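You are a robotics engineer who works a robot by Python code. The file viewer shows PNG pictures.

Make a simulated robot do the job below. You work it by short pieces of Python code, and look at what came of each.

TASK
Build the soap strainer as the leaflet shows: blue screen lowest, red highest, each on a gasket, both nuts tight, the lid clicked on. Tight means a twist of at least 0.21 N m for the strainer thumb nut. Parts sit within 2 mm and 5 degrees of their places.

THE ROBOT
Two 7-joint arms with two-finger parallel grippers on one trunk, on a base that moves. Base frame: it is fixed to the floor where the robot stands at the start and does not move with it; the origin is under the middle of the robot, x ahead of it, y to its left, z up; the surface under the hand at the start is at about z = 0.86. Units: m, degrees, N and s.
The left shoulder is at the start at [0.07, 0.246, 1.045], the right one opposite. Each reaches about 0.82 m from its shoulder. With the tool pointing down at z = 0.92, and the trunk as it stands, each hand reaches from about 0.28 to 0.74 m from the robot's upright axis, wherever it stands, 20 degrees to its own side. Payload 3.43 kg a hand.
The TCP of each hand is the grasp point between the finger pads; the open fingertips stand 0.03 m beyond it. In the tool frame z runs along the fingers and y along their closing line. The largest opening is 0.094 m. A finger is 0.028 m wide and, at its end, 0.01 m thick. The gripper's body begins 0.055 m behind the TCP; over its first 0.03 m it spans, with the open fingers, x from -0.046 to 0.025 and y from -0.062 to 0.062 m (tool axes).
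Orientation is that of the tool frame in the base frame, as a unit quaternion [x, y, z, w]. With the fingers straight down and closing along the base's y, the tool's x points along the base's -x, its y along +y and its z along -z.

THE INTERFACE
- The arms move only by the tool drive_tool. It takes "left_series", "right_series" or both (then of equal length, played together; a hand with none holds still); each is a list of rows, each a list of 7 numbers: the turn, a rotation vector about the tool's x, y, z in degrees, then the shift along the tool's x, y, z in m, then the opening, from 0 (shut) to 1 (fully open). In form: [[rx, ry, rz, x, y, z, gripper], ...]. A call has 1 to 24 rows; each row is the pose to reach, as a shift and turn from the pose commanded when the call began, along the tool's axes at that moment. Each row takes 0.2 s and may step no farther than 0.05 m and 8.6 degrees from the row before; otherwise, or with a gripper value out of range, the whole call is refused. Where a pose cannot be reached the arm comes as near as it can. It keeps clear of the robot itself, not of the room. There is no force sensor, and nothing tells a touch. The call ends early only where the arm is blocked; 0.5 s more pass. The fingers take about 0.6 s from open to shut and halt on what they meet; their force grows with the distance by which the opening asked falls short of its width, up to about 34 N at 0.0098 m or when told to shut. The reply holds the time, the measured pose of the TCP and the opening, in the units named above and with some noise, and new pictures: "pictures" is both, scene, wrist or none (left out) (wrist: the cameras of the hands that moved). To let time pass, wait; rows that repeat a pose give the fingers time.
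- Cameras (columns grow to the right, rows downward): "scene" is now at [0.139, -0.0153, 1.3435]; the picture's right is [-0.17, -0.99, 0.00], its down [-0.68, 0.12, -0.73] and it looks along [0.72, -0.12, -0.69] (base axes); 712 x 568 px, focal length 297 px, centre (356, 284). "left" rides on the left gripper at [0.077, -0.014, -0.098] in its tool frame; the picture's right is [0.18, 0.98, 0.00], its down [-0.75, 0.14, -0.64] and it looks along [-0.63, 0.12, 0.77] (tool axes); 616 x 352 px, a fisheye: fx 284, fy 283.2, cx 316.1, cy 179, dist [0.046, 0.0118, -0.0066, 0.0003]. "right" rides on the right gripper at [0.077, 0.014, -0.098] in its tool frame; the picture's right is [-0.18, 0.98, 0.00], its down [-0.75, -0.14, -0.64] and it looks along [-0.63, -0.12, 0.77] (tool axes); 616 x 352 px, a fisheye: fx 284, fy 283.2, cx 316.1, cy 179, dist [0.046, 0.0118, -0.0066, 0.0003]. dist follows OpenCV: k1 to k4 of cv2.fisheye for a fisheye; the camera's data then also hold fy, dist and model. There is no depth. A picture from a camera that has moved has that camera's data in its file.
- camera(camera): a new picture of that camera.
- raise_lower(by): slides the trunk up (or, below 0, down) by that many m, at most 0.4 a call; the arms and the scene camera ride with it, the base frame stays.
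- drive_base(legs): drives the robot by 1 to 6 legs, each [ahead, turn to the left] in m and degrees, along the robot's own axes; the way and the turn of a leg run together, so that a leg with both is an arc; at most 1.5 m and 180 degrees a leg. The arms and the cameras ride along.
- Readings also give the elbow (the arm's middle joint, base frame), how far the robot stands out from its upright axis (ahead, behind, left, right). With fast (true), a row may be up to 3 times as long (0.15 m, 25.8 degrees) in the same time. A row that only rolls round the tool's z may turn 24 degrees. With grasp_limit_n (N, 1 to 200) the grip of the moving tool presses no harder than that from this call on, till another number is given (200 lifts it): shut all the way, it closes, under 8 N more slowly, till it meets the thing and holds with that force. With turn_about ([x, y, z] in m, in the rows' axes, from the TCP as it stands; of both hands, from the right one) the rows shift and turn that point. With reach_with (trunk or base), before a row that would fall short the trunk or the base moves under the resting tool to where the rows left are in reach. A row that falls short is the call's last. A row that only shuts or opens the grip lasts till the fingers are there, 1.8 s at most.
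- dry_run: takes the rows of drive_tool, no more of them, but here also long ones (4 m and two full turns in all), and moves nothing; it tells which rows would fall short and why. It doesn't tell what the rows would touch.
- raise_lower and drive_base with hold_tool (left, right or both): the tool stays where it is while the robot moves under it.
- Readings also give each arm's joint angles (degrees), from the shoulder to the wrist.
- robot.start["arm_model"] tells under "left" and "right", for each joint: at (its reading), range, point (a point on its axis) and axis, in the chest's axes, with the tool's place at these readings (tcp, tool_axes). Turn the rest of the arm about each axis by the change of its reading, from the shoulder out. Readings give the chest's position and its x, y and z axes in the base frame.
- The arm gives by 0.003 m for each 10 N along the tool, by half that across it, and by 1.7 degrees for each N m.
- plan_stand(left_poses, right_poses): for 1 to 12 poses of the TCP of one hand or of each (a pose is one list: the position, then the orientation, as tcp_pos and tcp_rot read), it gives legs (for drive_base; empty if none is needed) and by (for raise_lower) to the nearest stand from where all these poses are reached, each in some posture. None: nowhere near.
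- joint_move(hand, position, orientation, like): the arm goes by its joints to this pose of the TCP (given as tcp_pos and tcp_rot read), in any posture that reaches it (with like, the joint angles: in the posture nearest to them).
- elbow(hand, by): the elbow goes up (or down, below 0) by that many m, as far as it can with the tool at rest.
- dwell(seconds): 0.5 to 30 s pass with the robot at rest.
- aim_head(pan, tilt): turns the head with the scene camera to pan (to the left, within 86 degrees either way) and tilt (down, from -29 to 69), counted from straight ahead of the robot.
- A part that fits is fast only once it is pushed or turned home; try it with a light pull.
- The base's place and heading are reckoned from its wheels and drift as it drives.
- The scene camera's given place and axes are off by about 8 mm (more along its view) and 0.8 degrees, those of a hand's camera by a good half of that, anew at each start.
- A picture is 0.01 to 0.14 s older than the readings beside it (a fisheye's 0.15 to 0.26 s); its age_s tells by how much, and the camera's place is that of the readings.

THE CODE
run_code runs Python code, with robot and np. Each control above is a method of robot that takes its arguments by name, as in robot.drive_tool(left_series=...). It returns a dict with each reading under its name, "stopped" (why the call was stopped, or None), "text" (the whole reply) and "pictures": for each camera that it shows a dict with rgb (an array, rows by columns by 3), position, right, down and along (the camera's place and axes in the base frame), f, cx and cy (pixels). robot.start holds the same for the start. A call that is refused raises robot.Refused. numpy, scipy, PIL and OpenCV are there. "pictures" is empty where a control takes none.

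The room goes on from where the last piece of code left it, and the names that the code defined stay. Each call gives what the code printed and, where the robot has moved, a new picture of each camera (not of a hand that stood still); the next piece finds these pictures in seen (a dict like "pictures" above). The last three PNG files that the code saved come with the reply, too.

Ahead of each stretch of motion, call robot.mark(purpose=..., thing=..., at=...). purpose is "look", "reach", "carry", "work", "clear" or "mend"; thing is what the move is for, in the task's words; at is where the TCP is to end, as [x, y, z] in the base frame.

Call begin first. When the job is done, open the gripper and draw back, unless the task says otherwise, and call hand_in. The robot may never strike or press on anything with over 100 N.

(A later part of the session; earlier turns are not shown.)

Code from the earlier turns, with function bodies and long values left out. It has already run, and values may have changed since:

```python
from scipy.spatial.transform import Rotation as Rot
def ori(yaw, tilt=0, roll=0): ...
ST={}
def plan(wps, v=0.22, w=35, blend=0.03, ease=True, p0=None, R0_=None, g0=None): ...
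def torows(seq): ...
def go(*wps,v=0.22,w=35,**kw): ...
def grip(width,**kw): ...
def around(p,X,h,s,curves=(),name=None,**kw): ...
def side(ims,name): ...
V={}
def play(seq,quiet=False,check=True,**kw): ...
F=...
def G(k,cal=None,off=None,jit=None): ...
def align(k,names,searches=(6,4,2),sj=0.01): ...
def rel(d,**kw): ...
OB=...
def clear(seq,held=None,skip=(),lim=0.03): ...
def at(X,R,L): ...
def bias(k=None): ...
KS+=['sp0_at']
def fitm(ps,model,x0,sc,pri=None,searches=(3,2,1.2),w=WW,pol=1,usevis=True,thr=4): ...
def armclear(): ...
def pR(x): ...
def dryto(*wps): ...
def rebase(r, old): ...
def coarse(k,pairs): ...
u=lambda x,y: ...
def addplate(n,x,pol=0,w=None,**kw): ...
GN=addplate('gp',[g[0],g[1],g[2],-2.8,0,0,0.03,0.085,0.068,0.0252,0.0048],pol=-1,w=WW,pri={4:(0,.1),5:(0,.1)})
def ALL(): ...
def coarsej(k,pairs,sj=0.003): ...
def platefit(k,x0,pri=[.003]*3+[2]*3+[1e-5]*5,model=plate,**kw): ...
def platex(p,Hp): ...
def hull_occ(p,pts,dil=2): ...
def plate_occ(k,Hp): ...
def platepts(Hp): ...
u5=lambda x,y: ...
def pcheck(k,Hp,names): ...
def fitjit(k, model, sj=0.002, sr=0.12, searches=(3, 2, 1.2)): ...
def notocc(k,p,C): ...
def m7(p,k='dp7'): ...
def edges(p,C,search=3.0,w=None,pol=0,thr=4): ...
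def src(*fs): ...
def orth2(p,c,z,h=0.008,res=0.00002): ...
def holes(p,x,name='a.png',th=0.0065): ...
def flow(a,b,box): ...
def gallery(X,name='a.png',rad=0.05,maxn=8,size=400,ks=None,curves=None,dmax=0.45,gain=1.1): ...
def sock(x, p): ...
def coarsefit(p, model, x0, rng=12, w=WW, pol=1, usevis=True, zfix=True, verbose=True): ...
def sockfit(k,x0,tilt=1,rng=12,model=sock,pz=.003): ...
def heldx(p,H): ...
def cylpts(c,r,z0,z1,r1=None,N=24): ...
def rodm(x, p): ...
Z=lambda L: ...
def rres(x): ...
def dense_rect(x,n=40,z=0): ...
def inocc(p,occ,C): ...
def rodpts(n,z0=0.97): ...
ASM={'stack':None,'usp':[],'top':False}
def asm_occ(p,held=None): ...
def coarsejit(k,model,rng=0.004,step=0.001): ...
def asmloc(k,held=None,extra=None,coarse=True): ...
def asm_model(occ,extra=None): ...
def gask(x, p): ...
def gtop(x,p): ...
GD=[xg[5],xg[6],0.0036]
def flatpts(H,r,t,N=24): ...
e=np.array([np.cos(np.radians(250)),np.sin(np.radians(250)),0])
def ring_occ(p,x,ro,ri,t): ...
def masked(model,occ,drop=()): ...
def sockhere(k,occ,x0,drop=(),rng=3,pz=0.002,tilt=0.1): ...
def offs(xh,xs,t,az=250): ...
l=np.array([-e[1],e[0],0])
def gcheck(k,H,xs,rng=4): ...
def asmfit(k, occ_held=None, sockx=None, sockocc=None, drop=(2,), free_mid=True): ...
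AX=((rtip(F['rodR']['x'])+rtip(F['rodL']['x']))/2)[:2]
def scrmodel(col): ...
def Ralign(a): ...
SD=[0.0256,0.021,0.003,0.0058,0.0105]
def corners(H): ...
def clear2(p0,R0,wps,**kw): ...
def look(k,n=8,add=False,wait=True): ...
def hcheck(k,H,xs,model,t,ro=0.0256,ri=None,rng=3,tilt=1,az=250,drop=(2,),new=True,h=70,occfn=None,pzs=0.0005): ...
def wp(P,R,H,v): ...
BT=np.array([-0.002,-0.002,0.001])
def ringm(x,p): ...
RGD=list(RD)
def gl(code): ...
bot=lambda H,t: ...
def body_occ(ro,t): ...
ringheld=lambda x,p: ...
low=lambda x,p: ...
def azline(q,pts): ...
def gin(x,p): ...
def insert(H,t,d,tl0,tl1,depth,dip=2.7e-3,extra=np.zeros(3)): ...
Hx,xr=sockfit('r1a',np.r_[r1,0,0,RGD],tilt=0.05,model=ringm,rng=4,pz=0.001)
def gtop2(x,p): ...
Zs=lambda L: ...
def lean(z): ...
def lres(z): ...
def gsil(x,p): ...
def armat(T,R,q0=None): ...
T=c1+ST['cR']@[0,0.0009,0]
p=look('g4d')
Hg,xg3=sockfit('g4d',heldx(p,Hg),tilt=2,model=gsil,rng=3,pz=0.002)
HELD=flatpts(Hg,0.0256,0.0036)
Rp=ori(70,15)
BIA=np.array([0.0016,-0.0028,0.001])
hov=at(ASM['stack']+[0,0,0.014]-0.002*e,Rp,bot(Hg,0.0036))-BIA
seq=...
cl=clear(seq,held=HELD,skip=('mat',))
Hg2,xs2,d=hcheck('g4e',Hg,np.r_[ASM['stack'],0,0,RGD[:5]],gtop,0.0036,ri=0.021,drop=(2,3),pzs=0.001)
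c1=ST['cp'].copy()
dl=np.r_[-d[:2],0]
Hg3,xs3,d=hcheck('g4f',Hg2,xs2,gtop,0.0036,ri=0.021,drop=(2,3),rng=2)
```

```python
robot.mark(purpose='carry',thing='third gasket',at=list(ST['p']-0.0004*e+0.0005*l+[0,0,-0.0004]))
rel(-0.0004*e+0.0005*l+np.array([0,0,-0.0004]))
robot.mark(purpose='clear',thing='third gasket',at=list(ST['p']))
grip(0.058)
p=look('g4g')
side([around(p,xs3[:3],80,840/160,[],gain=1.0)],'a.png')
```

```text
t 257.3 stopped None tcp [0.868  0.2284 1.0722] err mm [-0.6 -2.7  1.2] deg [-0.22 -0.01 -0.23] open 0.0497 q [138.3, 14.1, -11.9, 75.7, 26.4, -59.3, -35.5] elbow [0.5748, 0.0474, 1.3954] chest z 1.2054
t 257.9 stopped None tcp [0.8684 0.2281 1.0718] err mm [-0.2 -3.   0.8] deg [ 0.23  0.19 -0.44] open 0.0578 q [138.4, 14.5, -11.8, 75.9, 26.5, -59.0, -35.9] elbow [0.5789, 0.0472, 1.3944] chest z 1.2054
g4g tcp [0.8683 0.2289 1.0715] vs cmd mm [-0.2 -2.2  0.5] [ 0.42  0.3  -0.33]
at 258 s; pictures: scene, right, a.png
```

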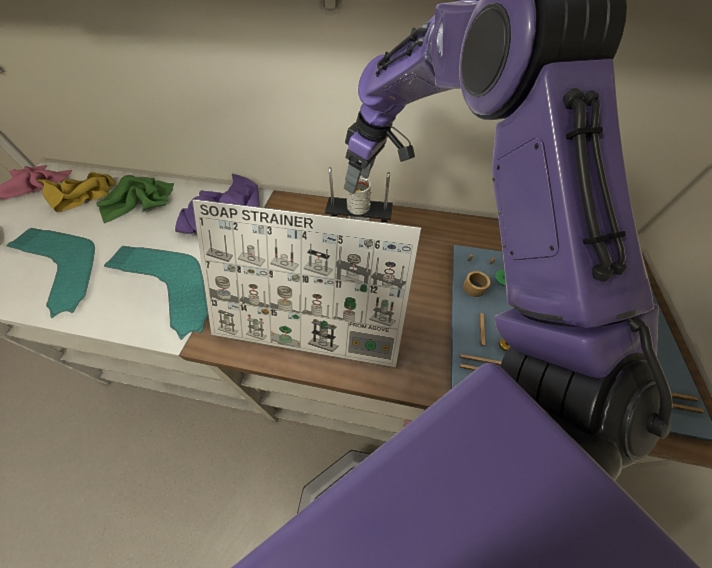

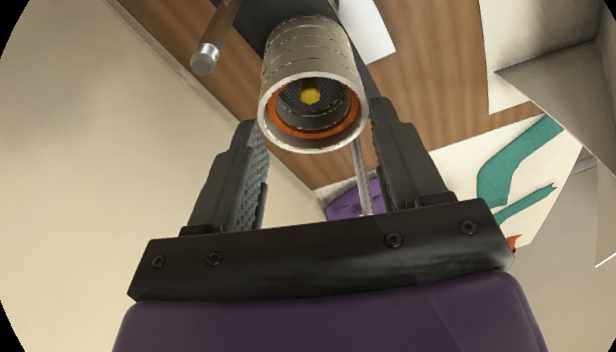

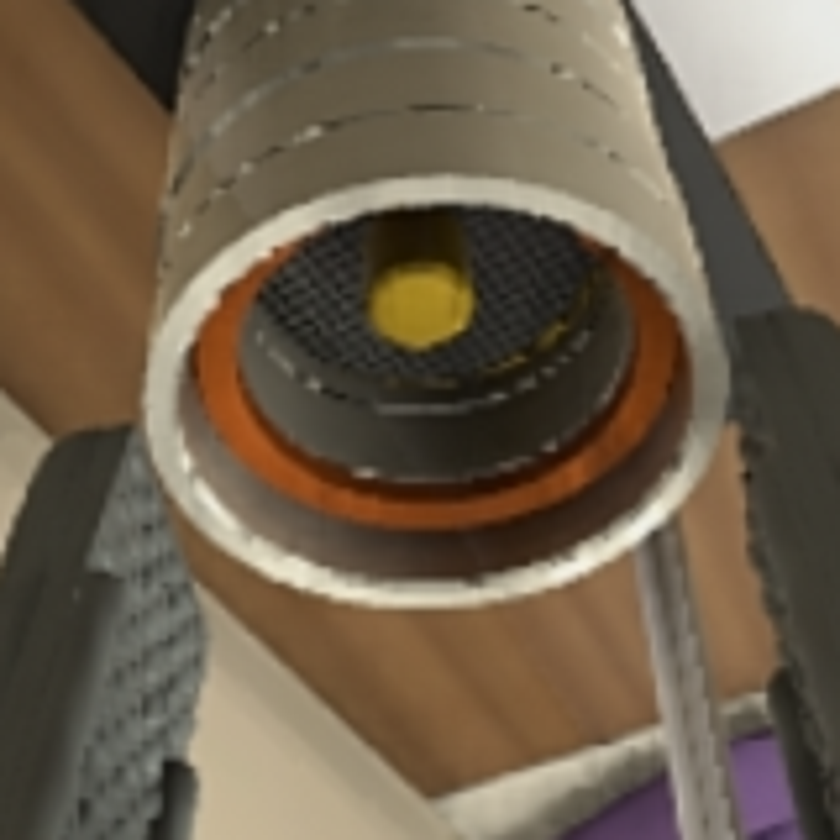

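```python
HELD=None
p,m=asmloc('g4g',None)
xs4,mm=sockhere('g4g',np.zeros((352,616),bool),xs3,drop=(2,3),rng=3,pz=0.0005)
xg=fitm([p],gin,np.r_[xs4[:2],xs4[2]-0.009,0,0,GD[0],GD[1]],[1e-3]*3+[1,1]+[1e-3]*2,pri=[.0006,.0006,.003,.5,.5,1e-5,1e-5])
print(xs4[:3],xg[:5],(xs4[2]-xg[2])*1000,(xs4[:2]-AX)*1000)
side([around(p,xs4[:3],70,6,[C[k_] for C,k_,o in mm(xs4,p)+gin(xg,p) if k_.sum()>1],gain=1.0)],'a.png')
print(F['red'],F['hop'].keys(),F['hop']['x'],list(OB))
print(ASM)
```

```text
coarse jit mm [ 1. -1.  1.]
jit [ 0.0013 -0.001   0.0003  0.0852 -0.0315 -0.0607] sd [0.0002 0.0002 0.0005 0.0799 0.0818 0.1096] [(23, 0.11), (9, 0.12), (32, 0.4), (24, 0.21), (30, 0.2)]
true-cmd mm [ 1.1 -3.2  0.8]
coarse px [ 0.5 -0.5] mm [-0.4 -0.2  0. ] score 107.0
fit [ 0.8706  0.2295  1.0385 -0.0112 -0.0287  0.0295  0.0263  0.0208  0.0125  0.0231] sd [0.0001 0.0002 0.0002 0.0942 0.0945 0.     0.     0.     0.     0.    ] n 95 med 0.19 inl 0.81
fit [ 0.8703  0.23    1.0295 -0.004  -0.0337  0.0256  0.021 ] sd [0.0002 0.0004 0.0004 0.4262 0.4424 0.     0.    ] n 64 med 0.15 inl 0.91
[0.8706 0.2295 1.0385] [ 0.8703  0.23    1.0295 -0.004  -0.0337] 9.045041914324425 [-0.4045  0.1895]
{'x': array([ 0.6111, -0.3417,  0.8741,  0.0257, -0.0111, -0.0013]), 'w': [-1, 0.5, 0.5], 'pol': 1, 'pri': {4: (0, 0.1), 5: (0, 0.1)}} dict_keys(['x', 'w', 'pol', 'pri']) [ 0.5727 -0.2629  0.9203  0.0212  0.0178 -0.0119] ['leaflet', 'lamp', 'wallB', 'wallR', 'mat', 'rodR', 'rodL', 'stack', 'sp2', 'sp3', 'hop', 'lid', 'red', 'nut1', 'lsp', 'rsp', 'mid', 'holder', 'pegs']
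{'stack': array([0.8709, 0.2297, 1.0384]), 'usp': [], 'top': False}
at 258 s; pictures: a.png
```

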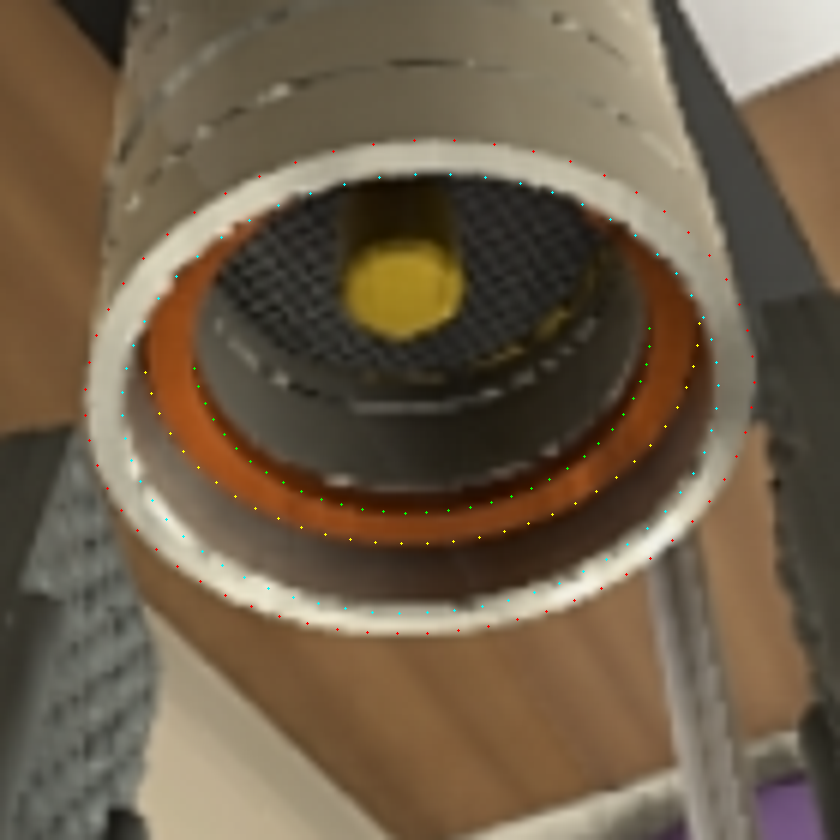

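```python
ASM['stack']=xs4[:3].copy(); ST['sz']=xs4[2]
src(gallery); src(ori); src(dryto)
cr=np.array(F['red']['x'][:3])
for yw in (70,50,30):
    Rr=ori(yw,0)
    T=at(cr+[0,0,0.0022],Rr,[0,0,0.0307])-BT
    print(yw,T); armat(T,Rr)
    clear2(T+[0,0,0.1],Rr,[(T,Rr,0.028)],skip=('mat','red'))
gallery(cr,'a.png',0.07,4,0.4)
```

```text
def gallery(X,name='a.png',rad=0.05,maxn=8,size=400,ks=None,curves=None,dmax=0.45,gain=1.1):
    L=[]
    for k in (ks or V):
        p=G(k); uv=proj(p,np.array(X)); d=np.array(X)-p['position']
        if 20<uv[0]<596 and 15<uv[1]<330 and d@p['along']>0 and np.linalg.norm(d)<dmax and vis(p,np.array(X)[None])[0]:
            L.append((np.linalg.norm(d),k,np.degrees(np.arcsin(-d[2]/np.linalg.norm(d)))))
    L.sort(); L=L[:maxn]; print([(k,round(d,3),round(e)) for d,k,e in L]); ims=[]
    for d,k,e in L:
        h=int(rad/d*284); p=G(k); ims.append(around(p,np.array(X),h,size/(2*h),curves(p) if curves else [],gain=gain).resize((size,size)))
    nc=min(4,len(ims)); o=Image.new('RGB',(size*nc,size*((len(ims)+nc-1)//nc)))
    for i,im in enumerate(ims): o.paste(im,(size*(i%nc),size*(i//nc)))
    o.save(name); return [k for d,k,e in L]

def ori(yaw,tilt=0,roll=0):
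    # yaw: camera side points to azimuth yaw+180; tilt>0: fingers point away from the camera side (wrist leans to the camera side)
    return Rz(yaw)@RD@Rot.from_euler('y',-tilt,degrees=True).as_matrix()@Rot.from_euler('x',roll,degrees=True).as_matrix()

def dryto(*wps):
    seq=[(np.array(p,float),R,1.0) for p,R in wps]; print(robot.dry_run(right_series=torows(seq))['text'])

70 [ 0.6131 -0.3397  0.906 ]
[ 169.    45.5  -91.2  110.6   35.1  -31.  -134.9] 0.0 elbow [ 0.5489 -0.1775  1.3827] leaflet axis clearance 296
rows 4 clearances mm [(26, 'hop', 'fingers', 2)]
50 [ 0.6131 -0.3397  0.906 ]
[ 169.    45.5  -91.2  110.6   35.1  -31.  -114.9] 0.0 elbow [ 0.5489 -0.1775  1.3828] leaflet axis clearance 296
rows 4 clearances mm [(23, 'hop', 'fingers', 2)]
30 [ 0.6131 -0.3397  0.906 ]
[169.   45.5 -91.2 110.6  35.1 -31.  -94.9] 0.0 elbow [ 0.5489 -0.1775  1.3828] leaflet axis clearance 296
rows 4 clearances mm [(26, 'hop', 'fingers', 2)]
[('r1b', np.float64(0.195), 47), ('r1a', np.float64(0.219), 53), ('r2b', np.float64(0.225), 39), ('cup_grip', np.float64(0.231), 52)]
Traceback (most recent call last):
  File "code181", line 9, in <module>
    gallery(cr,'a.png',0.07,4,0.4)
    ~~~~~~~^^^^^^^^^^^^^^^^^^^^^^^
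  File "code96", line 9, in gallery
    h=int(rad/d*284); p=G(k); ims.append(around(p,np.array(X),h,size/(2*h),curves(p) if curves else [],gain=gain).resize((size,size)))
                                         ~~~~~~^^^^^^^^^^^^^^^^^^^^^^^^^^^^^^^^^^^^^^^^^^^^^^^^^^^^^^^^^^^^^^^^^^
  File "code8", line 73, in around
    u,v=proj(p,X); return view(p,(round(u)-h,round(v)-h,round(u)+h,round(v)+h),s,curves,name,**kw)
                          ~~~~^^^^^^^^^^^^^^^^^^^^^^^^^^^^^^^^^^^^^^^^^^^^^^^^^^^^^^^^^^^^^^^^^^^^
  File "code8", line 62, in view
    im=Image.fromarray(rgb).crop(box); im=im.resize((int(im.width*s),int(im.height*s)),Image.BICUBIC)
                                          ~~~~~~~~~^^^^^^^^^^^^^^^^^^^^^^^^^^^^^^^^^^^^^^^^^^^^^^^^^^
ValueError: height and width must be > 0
at 258 s; pictures: none, as the robot has not moved
```

```python
gallery(cr,'a.png',0.07,4,dmax=0.4)
Rr=ori(50,0)
Th=at(cr+[0,0,0.0022],Rr,[0,0,0.0307])-BT+[0,0,0.03]
c0=ST['cp']
wps=[(c0+[0,0,0.047]-0.0*e,ori(70,10),None,0.12),((0.825,0.09,1.13),ori(65,0),0.045,0.3),((0.68,-0.24,1.04),ori(52,0),0.03,0.35),(Th+[0.004,0.01,0.035],Rr,0.028,0.25),(Th,Rr,0.028,0.12)]
seq=plan(wps); clear(seq,skip=('mat',))
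print(robot.dry_run(right_series=torows(seq))['text'])
print([ (k,V[k]['cp'].round(3), Rot.from_matrix(G(k)['tR']).as_euler('zyx',degrees=True).round(0)) for k in KS[-45:]])
```

```text
[('r1b', np.float64(0.195), 47), ('r1a', np.float64(0.219), 53), ('r2b', np.float64(0.225), 39), ('cup_grip', np.float64(0.231), 52)]
rows 16 clearances mm [(5, 'stack', 'fingers', 0), (16, 'rodR', 'fingers', 3), (23, 'red', 'fingers', 15), (27, 'hop', 'fingers', 14)]
every row is in reach
[('cup_up', array([ 0.66, -0.28,  1.1 ]), array([161.,  -0., 180.])), ('cup_up3', array([ 0.6 , -0.3 ,  1.07]), array([ 157.,    0., -180.])), ('cup_up4', array([ 0.6 , -0.3 ,  1.07]), array([ 157.,   -0., -180.])), ('A0', array([ 0.6 , -0.3 ,  1.07]), array([ 157.,    0., -180.])), ('base1', array([0.795, 0.2  , 1.12 ]), array([118.,  -0., 180.])), ('base2', array([0.868, 0.235, 1.035]), array([ 110.,   -0., -180.])), ('base3', array([0.866, 0.232, 0.965]), array([110.,   0., 180.])), ('base4', array([0.866, 0.23 , 0.958]), array([110.,   0., 180.])), ('base5', array([0.866, 0.23 , 0.958]), array([110.,   0., 180.])), ('base6', array([0.866, 0.23 , 1.115]), array([110.,   0., 180.])), ('sp0_pre', array([ 0.768, -0.089,  0.995]), array([ 156.,   34., -166.])), ('sp0_at', array([ 0.799, -0.077,  0.958]), array([ 156.,   34., -166.])), ('sp0_grip', array([ 0.799, -0.078,  0.958]), array([ 156.,   34., -166.])), ('sp0_grip2', array([ 0.799, -0.078,  0.968]), array([ 156.,   34., -166.])), ('sp0_h1', array([0.845, 0.249, 1.184]), array([ 126.,   23., -152.])), ('sp0_h4', array([0.857, 0.288, 1.017]), array([ 126.,   23., -152.])), ('sp0_rel', array([0.857, 0.288, 0.963]), array([ 126.,   23., -152.])), ('sp1_pre', array([ 0.777, -0.14 ,  0.997]), array([ 156.,   34., -166.])), ('sp1_at', array([ 0.796, -0.133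,  0.967]), array([ 156.,   34., -166.])), ('sp1_grip', array([ 0.797, -0.133,  0.966]), array([ 156.,   34., -166.])), ('sp1_h1', array([0.848, 0.118, 1.182]), array([ 125.,   22., -151.])), ('sp1_h5', array([0.858, 0.153, 0.968]), array([ 125.,   22., -151.])), ('sp1_rel', array([0.858, 0.153, 0.967]), array([ 125.,   22., -151.])), ('tr1', array([ 0.7  , -0.025,  1.04 ]), array([ 93.,  -0., 180.])), ('dp0', array([ 0.508, -0.208,  1.039]), array([ 93.,  -0., 180.])), ('dp1', array([ 0.489, -0.153,  0.923]), array([ 93.,  11., 180.])), ('dp2', array([ 0.49 , -0.153,  0.906]), array([ 93.,  11., 180.])), ('dp3', array([ 0.49 , -0.153,  0.907]), array([ 93.,  11., 180.])), ('dp5', array([ 0.758, -0.037,  1.12 ]), array([  92.,   -0., -180.])), ('dp6', array([0.785, 0.202, 1.122]), array([  90.,    0., -179.])), ('dp7', array([0.87 , 0.233, 1.114]), array([  90.,    0., -179.])), ('fun0', array([ 0.725, -0.081,  0.991]), array([ 110.,    0., -180.])), ('fun1', array([ 0.727, -0.078,  0.941]), array([ 110.,   -0., -180.])), ('fun2', array([ 0.727, -0.078,  0.937]), array([ 110.,   -0., -180.])), ('fun3', array([0.871, 0.231, 1.04 ]), array([ 111.,   -0., -180.])), ('fun4', array([0.869, 0.233, 1.001]), array([ 110.,   -0., -180.])), ('fun5', array([0.869, 0.233, 1.001]), array([ 110.,    0., -180.])), ('g1a', array([ 0.793, -0.297,  0.936]), array([ 108.,    1., -177.])), ('g1b', array([ 0.796, -0.295,  0.899]), array([ 108.,    1., -177.])), ('bl0', array([ 0.582, -0.056,  0.942]), array([160., -10., 162.])), ('bl1', array([ 0.576, -0.062,  0.913]), array([160., -11., 162.])), ('bl2', array([ 0.577, -0.064,  0.909]), array([160., -10., 162.])), ('r2a', array([ 0.787, -0.387,  0.95 ]), array([ 110.,    0., -180.])), ('ye0', array([ 0.635, -0.194,  0.94 ]), array([ 110.,    1.,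 -165.])), ('r1a', array([ 0.685, -0.411,  0.949]), array([ 120.,    0., -180.]))]
at 258 s; pictures: scene, a.png
```

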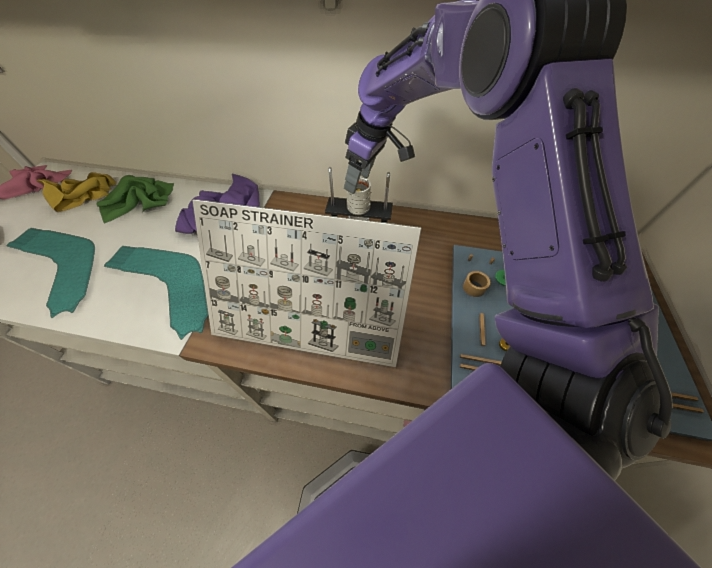

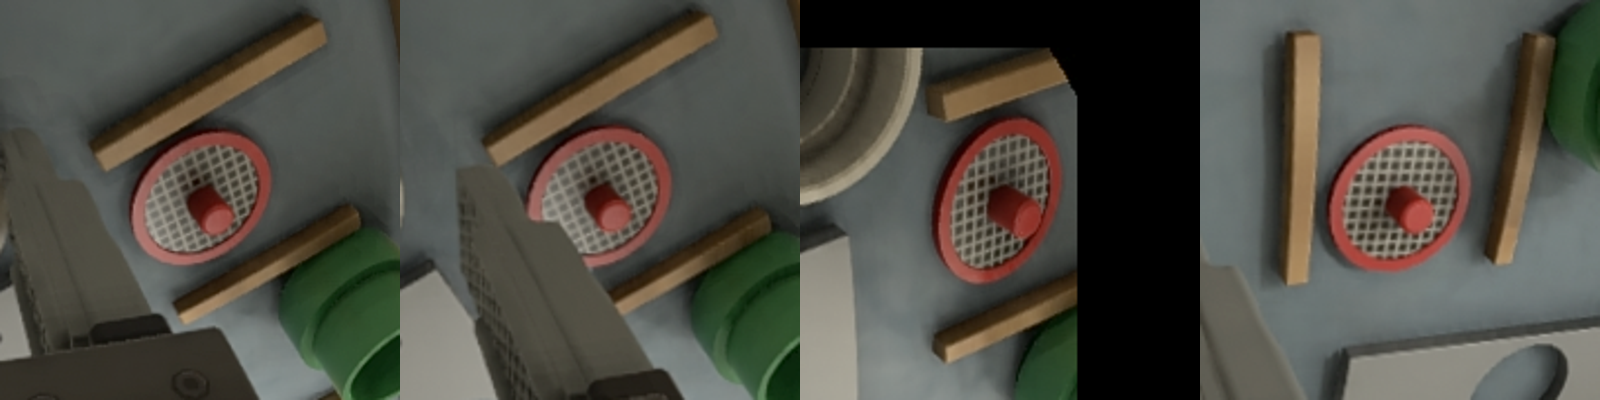

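```python
Rr=ori(70,0)
Th=at(cr+[0,0,0.0022],Rr,[0,0,0.0307])-BT+[0,0,0.03]
c0=ST['cp']
wps=[(c0+[0,0,0.052],ori(70,10),None,0.12),((0.825,0.09,1.135),ori(70,0),0.045,0.3),((0.68,-0.24,1.04),Rr,0.03,0.35),(Th+[0.004,0.01,0.035],Rr,0.028,0.25),(Th,Rr,0.028,0.12)]
seq=plan(wps); clear(seq,skip=('mat',))
robot.mark(purpose='reach',thing='red screen',at=list(Th-[0,0,0.03]))
play(seq)
p=look('re0',add=True)
align('re0',GN+['red','hop','sp2','sp2b','sp3','sp3b','lid'],searches=(6,4,2),sj=0.003)
print(bias('re0'))
Hs,xr=sockfit('re0',np.r_[cr,0,0,SD],tilt=1,rng=4,model=scrmodel('red'),pz=0.0007)
p=G('re0'); side([around(p,xr[:3],70,6,[C[k_] for C,k_,o in scrmodel('red')(xr,p) if k_.sum()>1],gain=1.0)],'a.png')
```

```text
rows 16 clearances mm [(5, 'stack', 'fingers', 0), (22, 'rodR', 'fingers', 3), (23, 'red', 'fingers', 15), (26, 'hop', 'fingers', 14), (29, 'lamp', 'wrist', 4)]
Traceback (most recent call last):
  File "code183", line 7, in <module>
    play(seq)
    ~~~~^^^^^
  File "code16", line 9, in play
    r=robot.drive_tool(right_series=torows(s),**kw); upd(r)
Refused: row 5 steps farther than a row can; nothing moved
at 258 s; pictures: scene
```

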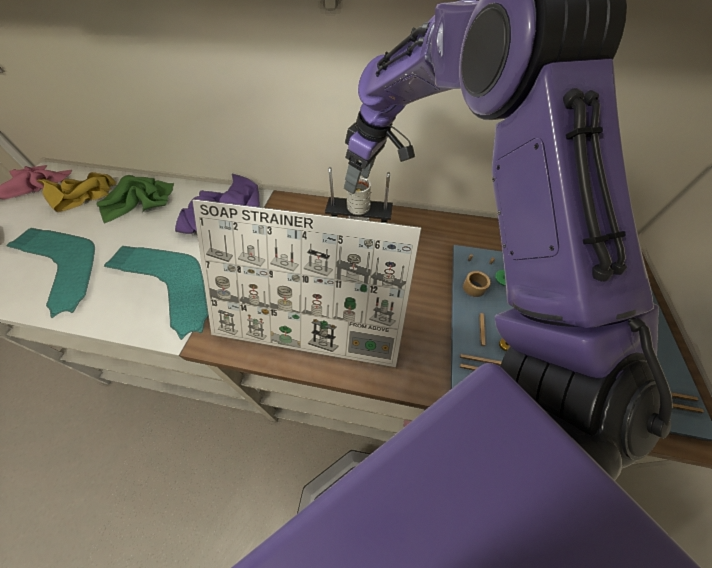

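```python
wps=[(c0+[0,0,0.052],ori(70,10),None,0.12),((0.825,0.09,1.13),ori(70,0),0.045),((0.68,-0.24,1.04),Rr,0.03),(Th+[0.004,0.01,0.035],Rr,0.028),(Th,Rr,0.028,0.12)]
seq=plan(wps); clear(seq,skip=('mat',))
robot.mark(purpose='reach',thing='red screen',at=list(Th-[0,0,0.03]))
play(seq)
p=look('re0',add=True)
align('re0',GN+['red','hop','sp2','sp2b','sp3','sp3b','lid'],searches=(6,4,2),sj=0.003)
print(bias('re0'))
Hs,xr=sockfit('re0',np.r_[cr,0,0,SD],tilt=1,rng=4,model=scrmodel('red'),pz=0.0007)
p=G('re0'); side([around(p,xr[:3],70,6,[C[k_] for C,k_,o in scrmodel('red')(xr,p) if k_.sum()>1],gain=1.0)],'a.png')
```

```text
rows 21 clearances mm [(4, 'stack', 'fingers', 0), (21, 'rodR', 'fingers', 4), (23, 'red', 'fingers', 20), (27, 'hop', 'fingers', 19)]
t 263.4 stopped None tcp [ 0.6114 -0.3413  0.9361] err mm [-1.7 -1.6  0.1] deg [ 0.16 -0.03 -0.2 ] open 0.0281 q [157.2, 40.8, -90.0, 112.5, 53.7, -40.3, -144.4] elbow [0.5717, -0.1376, 1.3888] chest z 1.205
re0 tcp [ 0.611  -0.3401  0.936 ] vs cmd mm [-2.1 -0.4  0.1] [ 0.19 -0.01 -0.19]
align re0 [ 0.3 -1.  -0.1] [('gp', 29, 0.09), ('gpR', 21, 0.1), ('red', 34, 0.11), ('hop', 13, 0.11)]
[-0.0018 -0.0014 -0.    ]
coarse px [0. 1.] mm [0.4 0.6 0. ] score 108.7
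fit [ 0.6112 -0.3414  0.8738 -0.0427  0.0046  0.0256  0.021   0.003   0.0058  0.0105] sd [0.0001 0.0001 0.0004 0.552  0.4737 0.     0.     0.     0.     0.    ] n 116 med 0.18 inl 0.83
in tool [ 0.0005 -0.0001  0.0621] [-0.0027  0.0017 -1.    ]
at 264 s; pictures: scene, right, a.png
```

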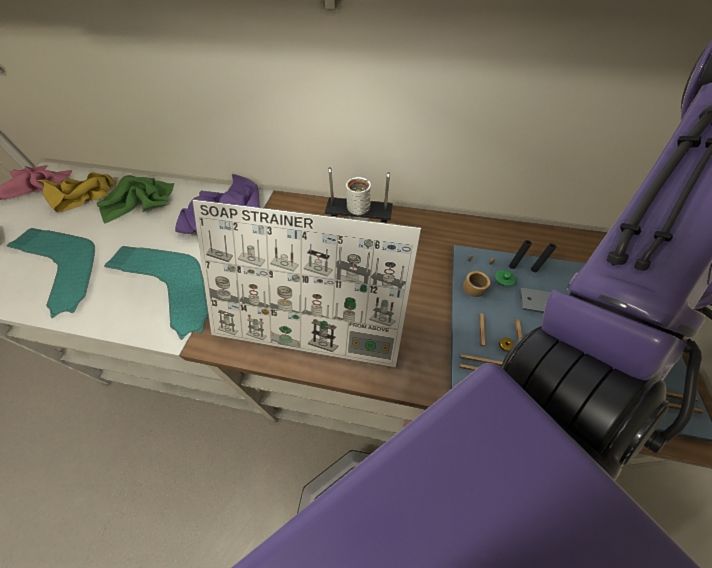

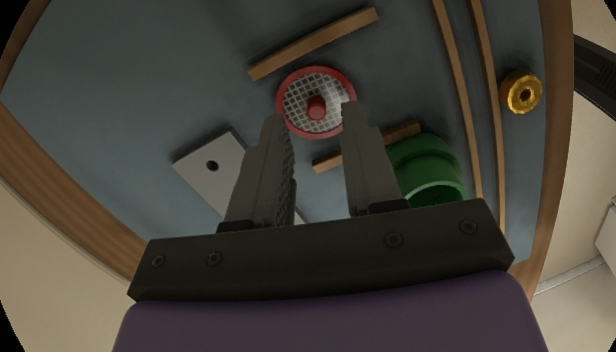

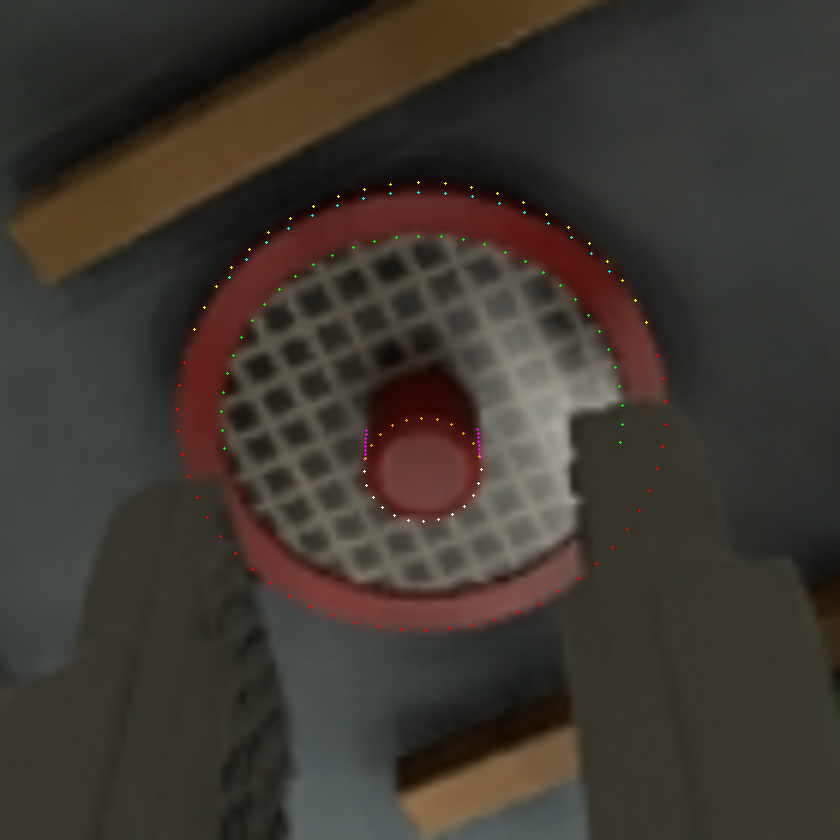

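```python
T=at(xr[:3]+[0,0,0.0022],Rr,[0,0,0.0307])-bias('re0')
print(T,ST['cp'])
go((T,Rr,0.022,0.06))
p=look('re1')
Hs,x1=sockfit('re1',heldx(p,dict(c=np.array([0,0,0.033]),n=np.array([0,0,-1.]),dim=np.array(SD))),tilt=1,rng=4,model=scrmodel('red'),pz=0.002)
side([around(p,x1[:3],80,5,[C[k_] for C,k_,o in scrmodel('red')(x1,p) if k_.sum()>1],gain=1.3)],'a.png')
```

```text
[ 0.613  -0.34    0.9067] [ 0.6131 -0.3397  0.936 ]
t 265.7 stopped None tcp [ 0.6109 -0.3408  0.9074] err mm [-2.1 -0.8  0.7] deg [ 0.25  0.04 -0.2 ] open 0.0219 q [157.8, 45.6, -88.3, 110.6, 53.4, -36.2, -146.2] elbow [0.5782, -0.1557, 1.3734] chest z 1.205
re1 tcp [ 0.6113 -0.3404  0.9075] vs cmd mm [-1.7 -0.5  0.7] [ 0.27  0.13 -0.24]
coarse px [1.5 0. ] mm [-0.7  0.4  0. ] score 61.4
fit [ 0.6101 -0.34    0.8746 -0.1315 -0.0288  0.0256  0.021   0.003   0.0058  0.0105] sd [0.0001 0.0002 0.0004 0.5957 0.5113 0.     0.     0.     0.     0.    ] n 79 med 0.16 inl 0.76
in tool [0.0002 0.0012 0.0329] [-0.0025  0.0051 -1.    ]
at 266 s; pictures: scene, right, a.png
```

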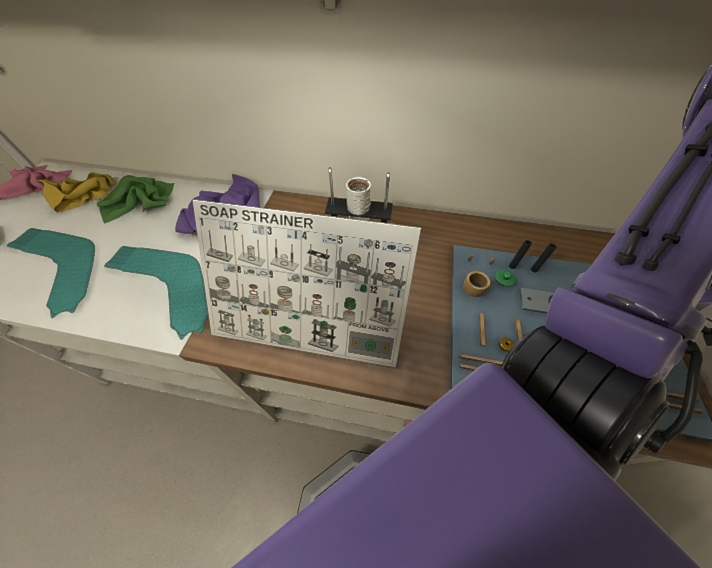

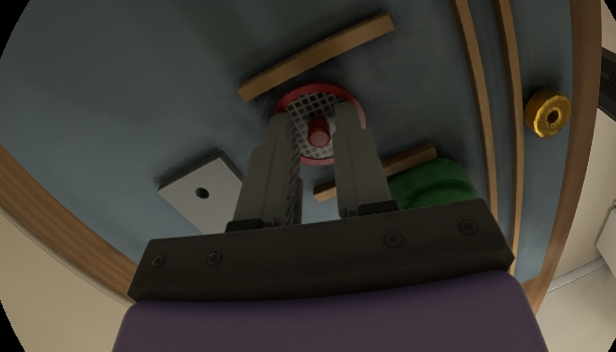

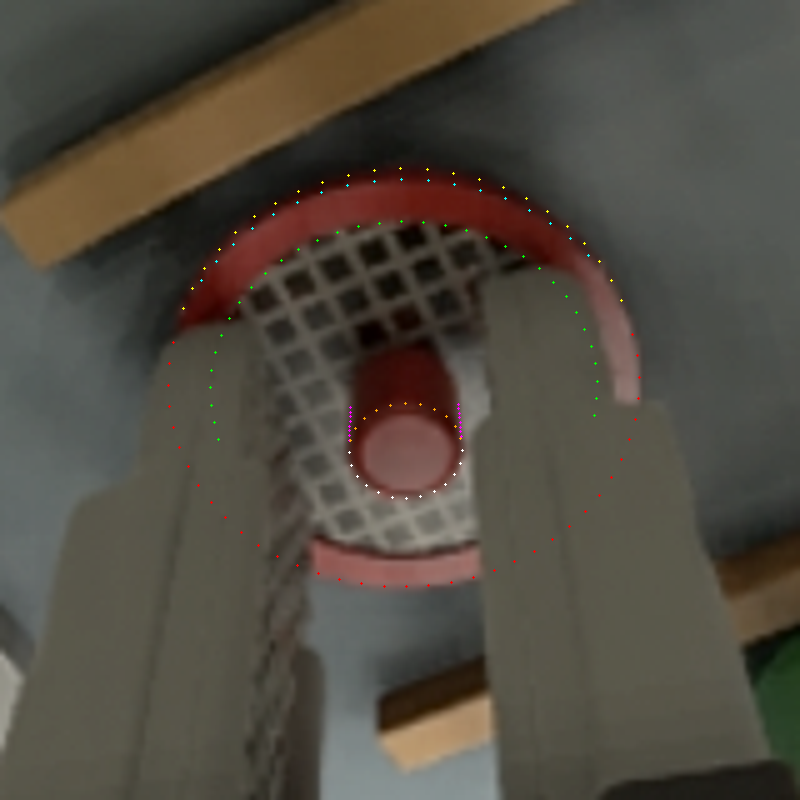

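```python
grip(0.0,grasp_limit_n=15)
p=look('re2')
Hr,x1=sockfit('re2',heldx(p,dict(c=np.array([0,0,0.033]),n=np.array([0,0,-1.]),dim=np.array(SD))),tilt=1,rng=3,model=scrmodel('red'),pz=0.001)
F['red']['t1']='re1'
side([around(p,x1[:3],80,5,[C[k_] for C,k_,o in scrmodel('red')(x1,p) if k_.sum()>1],gain=1.3)],'a.png')
HELD=flatpts(Hr,0.0256,0.003); OB.pop('red',None)
HB=dict(c=bot(Hr,0.003)); BA_=np.array([1.4,-2.7,1.2])*1e-3
Rh=ori(70,6)
hov=np.r_[ASM['stack']]+[0,0,0.011]-BA_
Th=hov-Rh@HB['c']
c0=ST['cp']
wps=[(c0+[0,0,0.07],None,None,0.12),((0.68,-0.22,1.06),None,None),((0.80,0.04,1.135),None,None),((0.84,0.18,1.14),ori(70,3),None),(np.r_[Th[:2],1.128],Rh,None,0.12),(Th,Rh,None,0.08)]
seq=plan(wps); clear(seq,held=HELD,skip=('mat',)); print(Th)
```

```text
t 267.3 stopped None tcp [ 0.6111 -0.3411  0.9074] err mm [-1.9 -1.1  0.7] deg [ 0.25  0.04 -0.2 ] open 0.0108 q [157.8, 45.7, -88.3, 110.5, 53.3, -36.2, -146.2] elbow [0.5782, -0.1557, 1.3734] chest z 1.205
re2 tcp [ 0.6116 -0.3406  0.9073] vs cmd mm [-1.5 -0.6  0.6] [ 0.27  0.13 -0.22]
coarse px [-0.5  0.5] mm [0.4 0.1 0. ] score 52.7
fit [ 0.6118 -0.3406  0.8744  0.1279 -0.5673  0.0256  0.021   0.003   0.0058  0.0105] sd [0.0001 0.0002 0.0005 0.7275 0.6662 0.     0.     0.     0.     0.    ] n 60 med 0.19 inl 0.82
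in tool [ 0.     -0.0003  0.0329] [ 0.0047 -0.0024 -1.    ]
rows 24 clearances mm [(7, 'stack', 'held', 23), (14, 'stack', 'fingers', 23), (22, 'lamp', 'wrist', 16), (28, 'rodR', 'held', 18)]
[0.8677 0.2288 1.084 ]
at 268 s; pictures: scene, right, a.png
```

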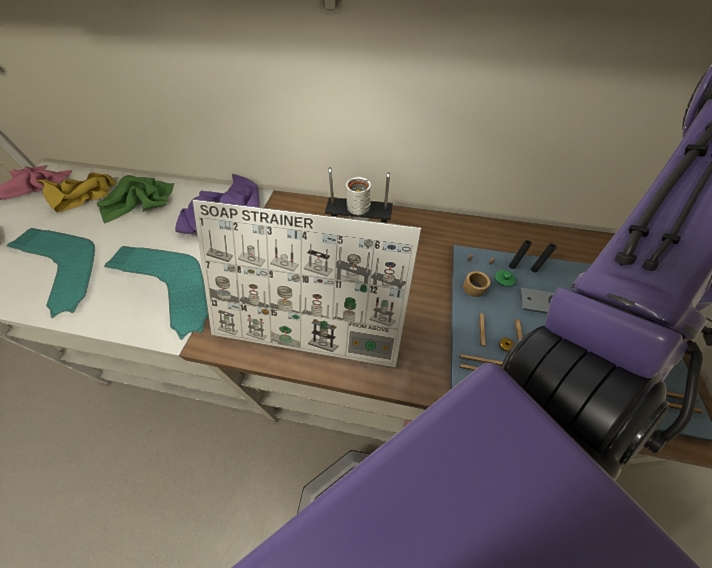

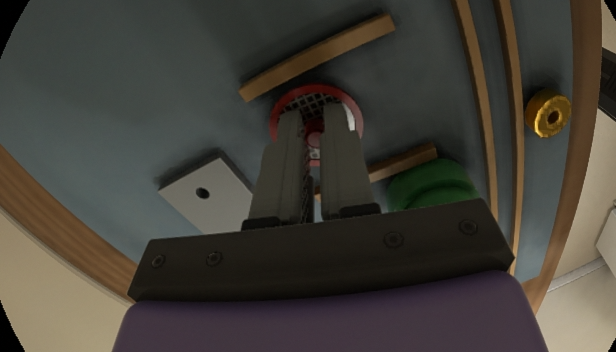

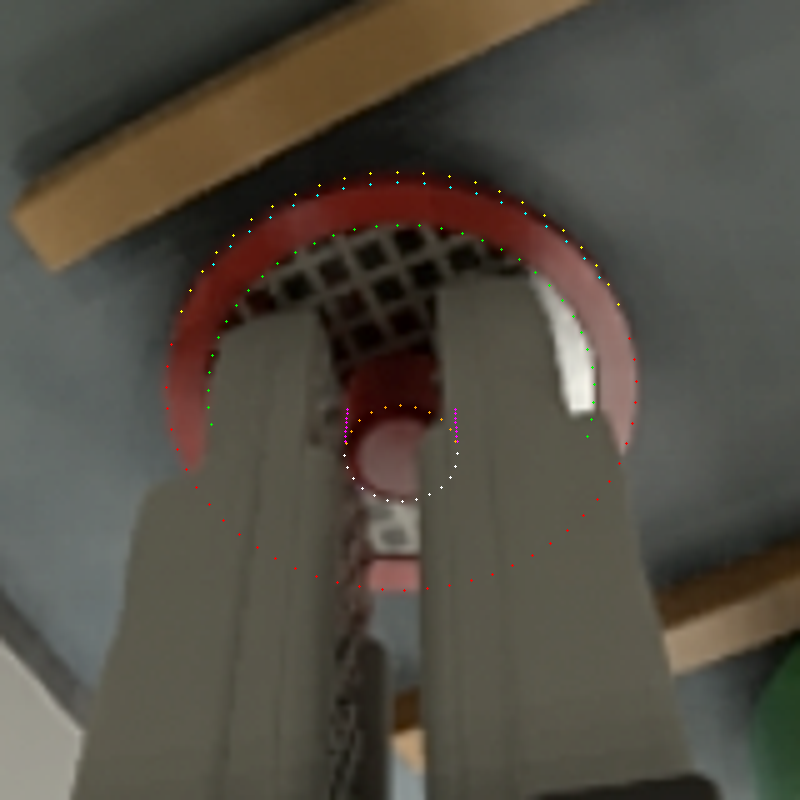

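```python
robot.mark(purpose='carry',thing='red screen',at=list(Th-[0,0,0.018]))
play(seq); armclear()
Hr2,xs5,d=hcheck('re3',Hr,np.r_[ASM['stack'],0,0,RGD[:5]],scrmodel('red'),0.003,drop=(2,3))
```

```text
t 272.9 stopped None tcp [0.8695 0.2263 1.0867] err mm [ 1.8 -2.5  2.7] deg [ 0.01 -0.   -0.23] open 0.0108 q [124.5, -8.5, -43.2, 67.7, 70.5, -83.5, -41.2] elbow [0.5416, 0.153, 1.348] chest z 1.2059
forearm axis to leaflet mm 196 to lamp 120 q6 -83.5
re3 tcp [0.8687 0.2262 1.0862] vs cmd mm [ 1.1 -2.6  2.2] [ 0.02 -0.07 -0.31]
bias [ 2.3 -3.   1.6] held [-0.     -0.0002  0.0328] [ 0.0041  0.0001 -1.    ] socket [0.8706 0.2296 1.0386] off axis [-0.4  0.3]
held bottom minus socket top mm: xyz [ 0.9 -0.3 11.5] lead -0.0 side 1.0
at 273 s; pictures: scene, right, a.png
```

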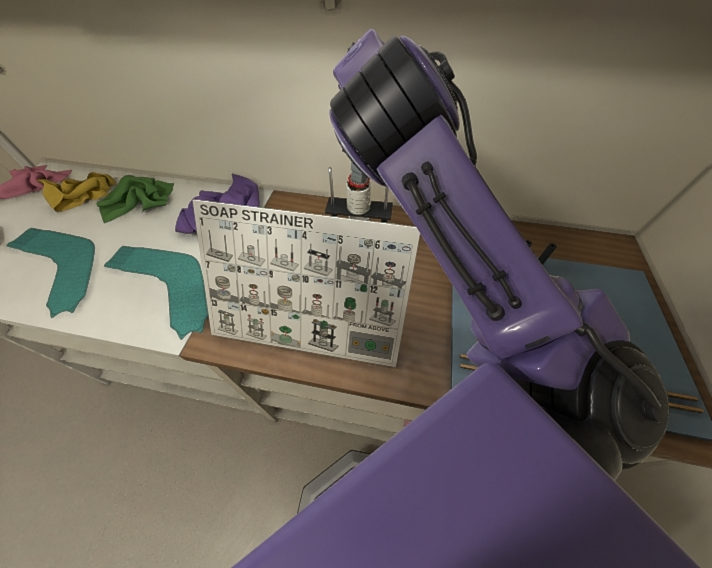

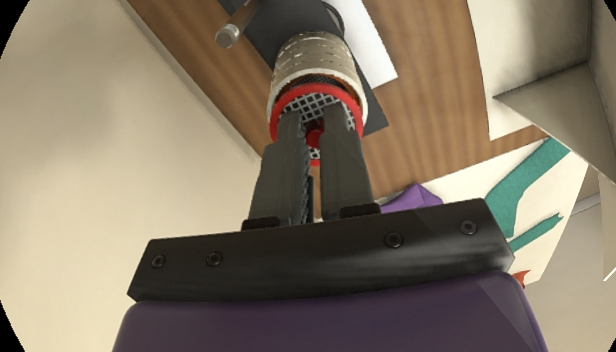

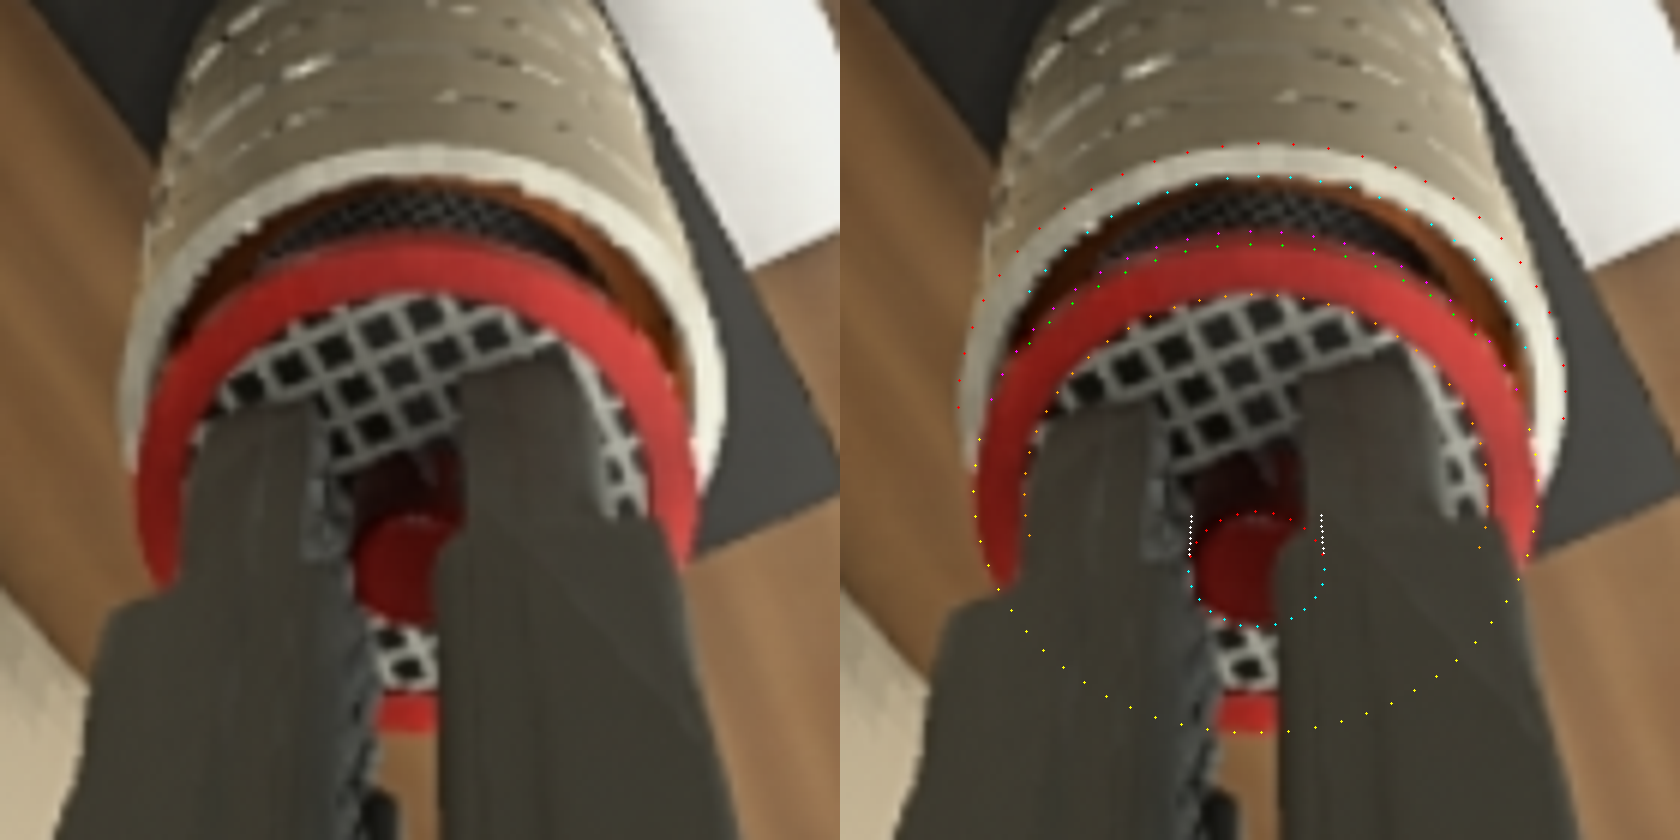

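```python
insert(Hr2,0.003,d,6,1,0.0078)
Hr3,xs6,d=hcheck('re4',Hr2,xs5,scrmodel('red'),0.003,drop=(2,3))
```

```text
t 275.3 stopped None tcp [0.8691 0.2285 1.0665] err mm [ 1.3 -3.5  1.6] deg [ 0.03 -0.24 -0.21] open 0.0108 q [120.7, -8.4, -43.0, 63.7, 68.0, -85.8, -36.7] elbow [0.547, 0.1586, 1.3361] chest z 1.206
re4 tcp [0.8688 0.2297 1.0672] vs cmd mm [ 0.9 -2.4  2.3] [ 0.12 -0.22 -0.26]
bias [ 1.4 -2.3  1.3] held [ 0.0002 -0.0002  0.0326] [ 0.0061  0.0056 -1.    ] socket [0.8701 0.2296 1.0383] off axis [-0.9  0.3]
held bottom minus socket top mm: xyz [-0.4  0.6 -7.7] lead -0.4 side -0.6
at 276 s; pictures: scene, right, a.png
```

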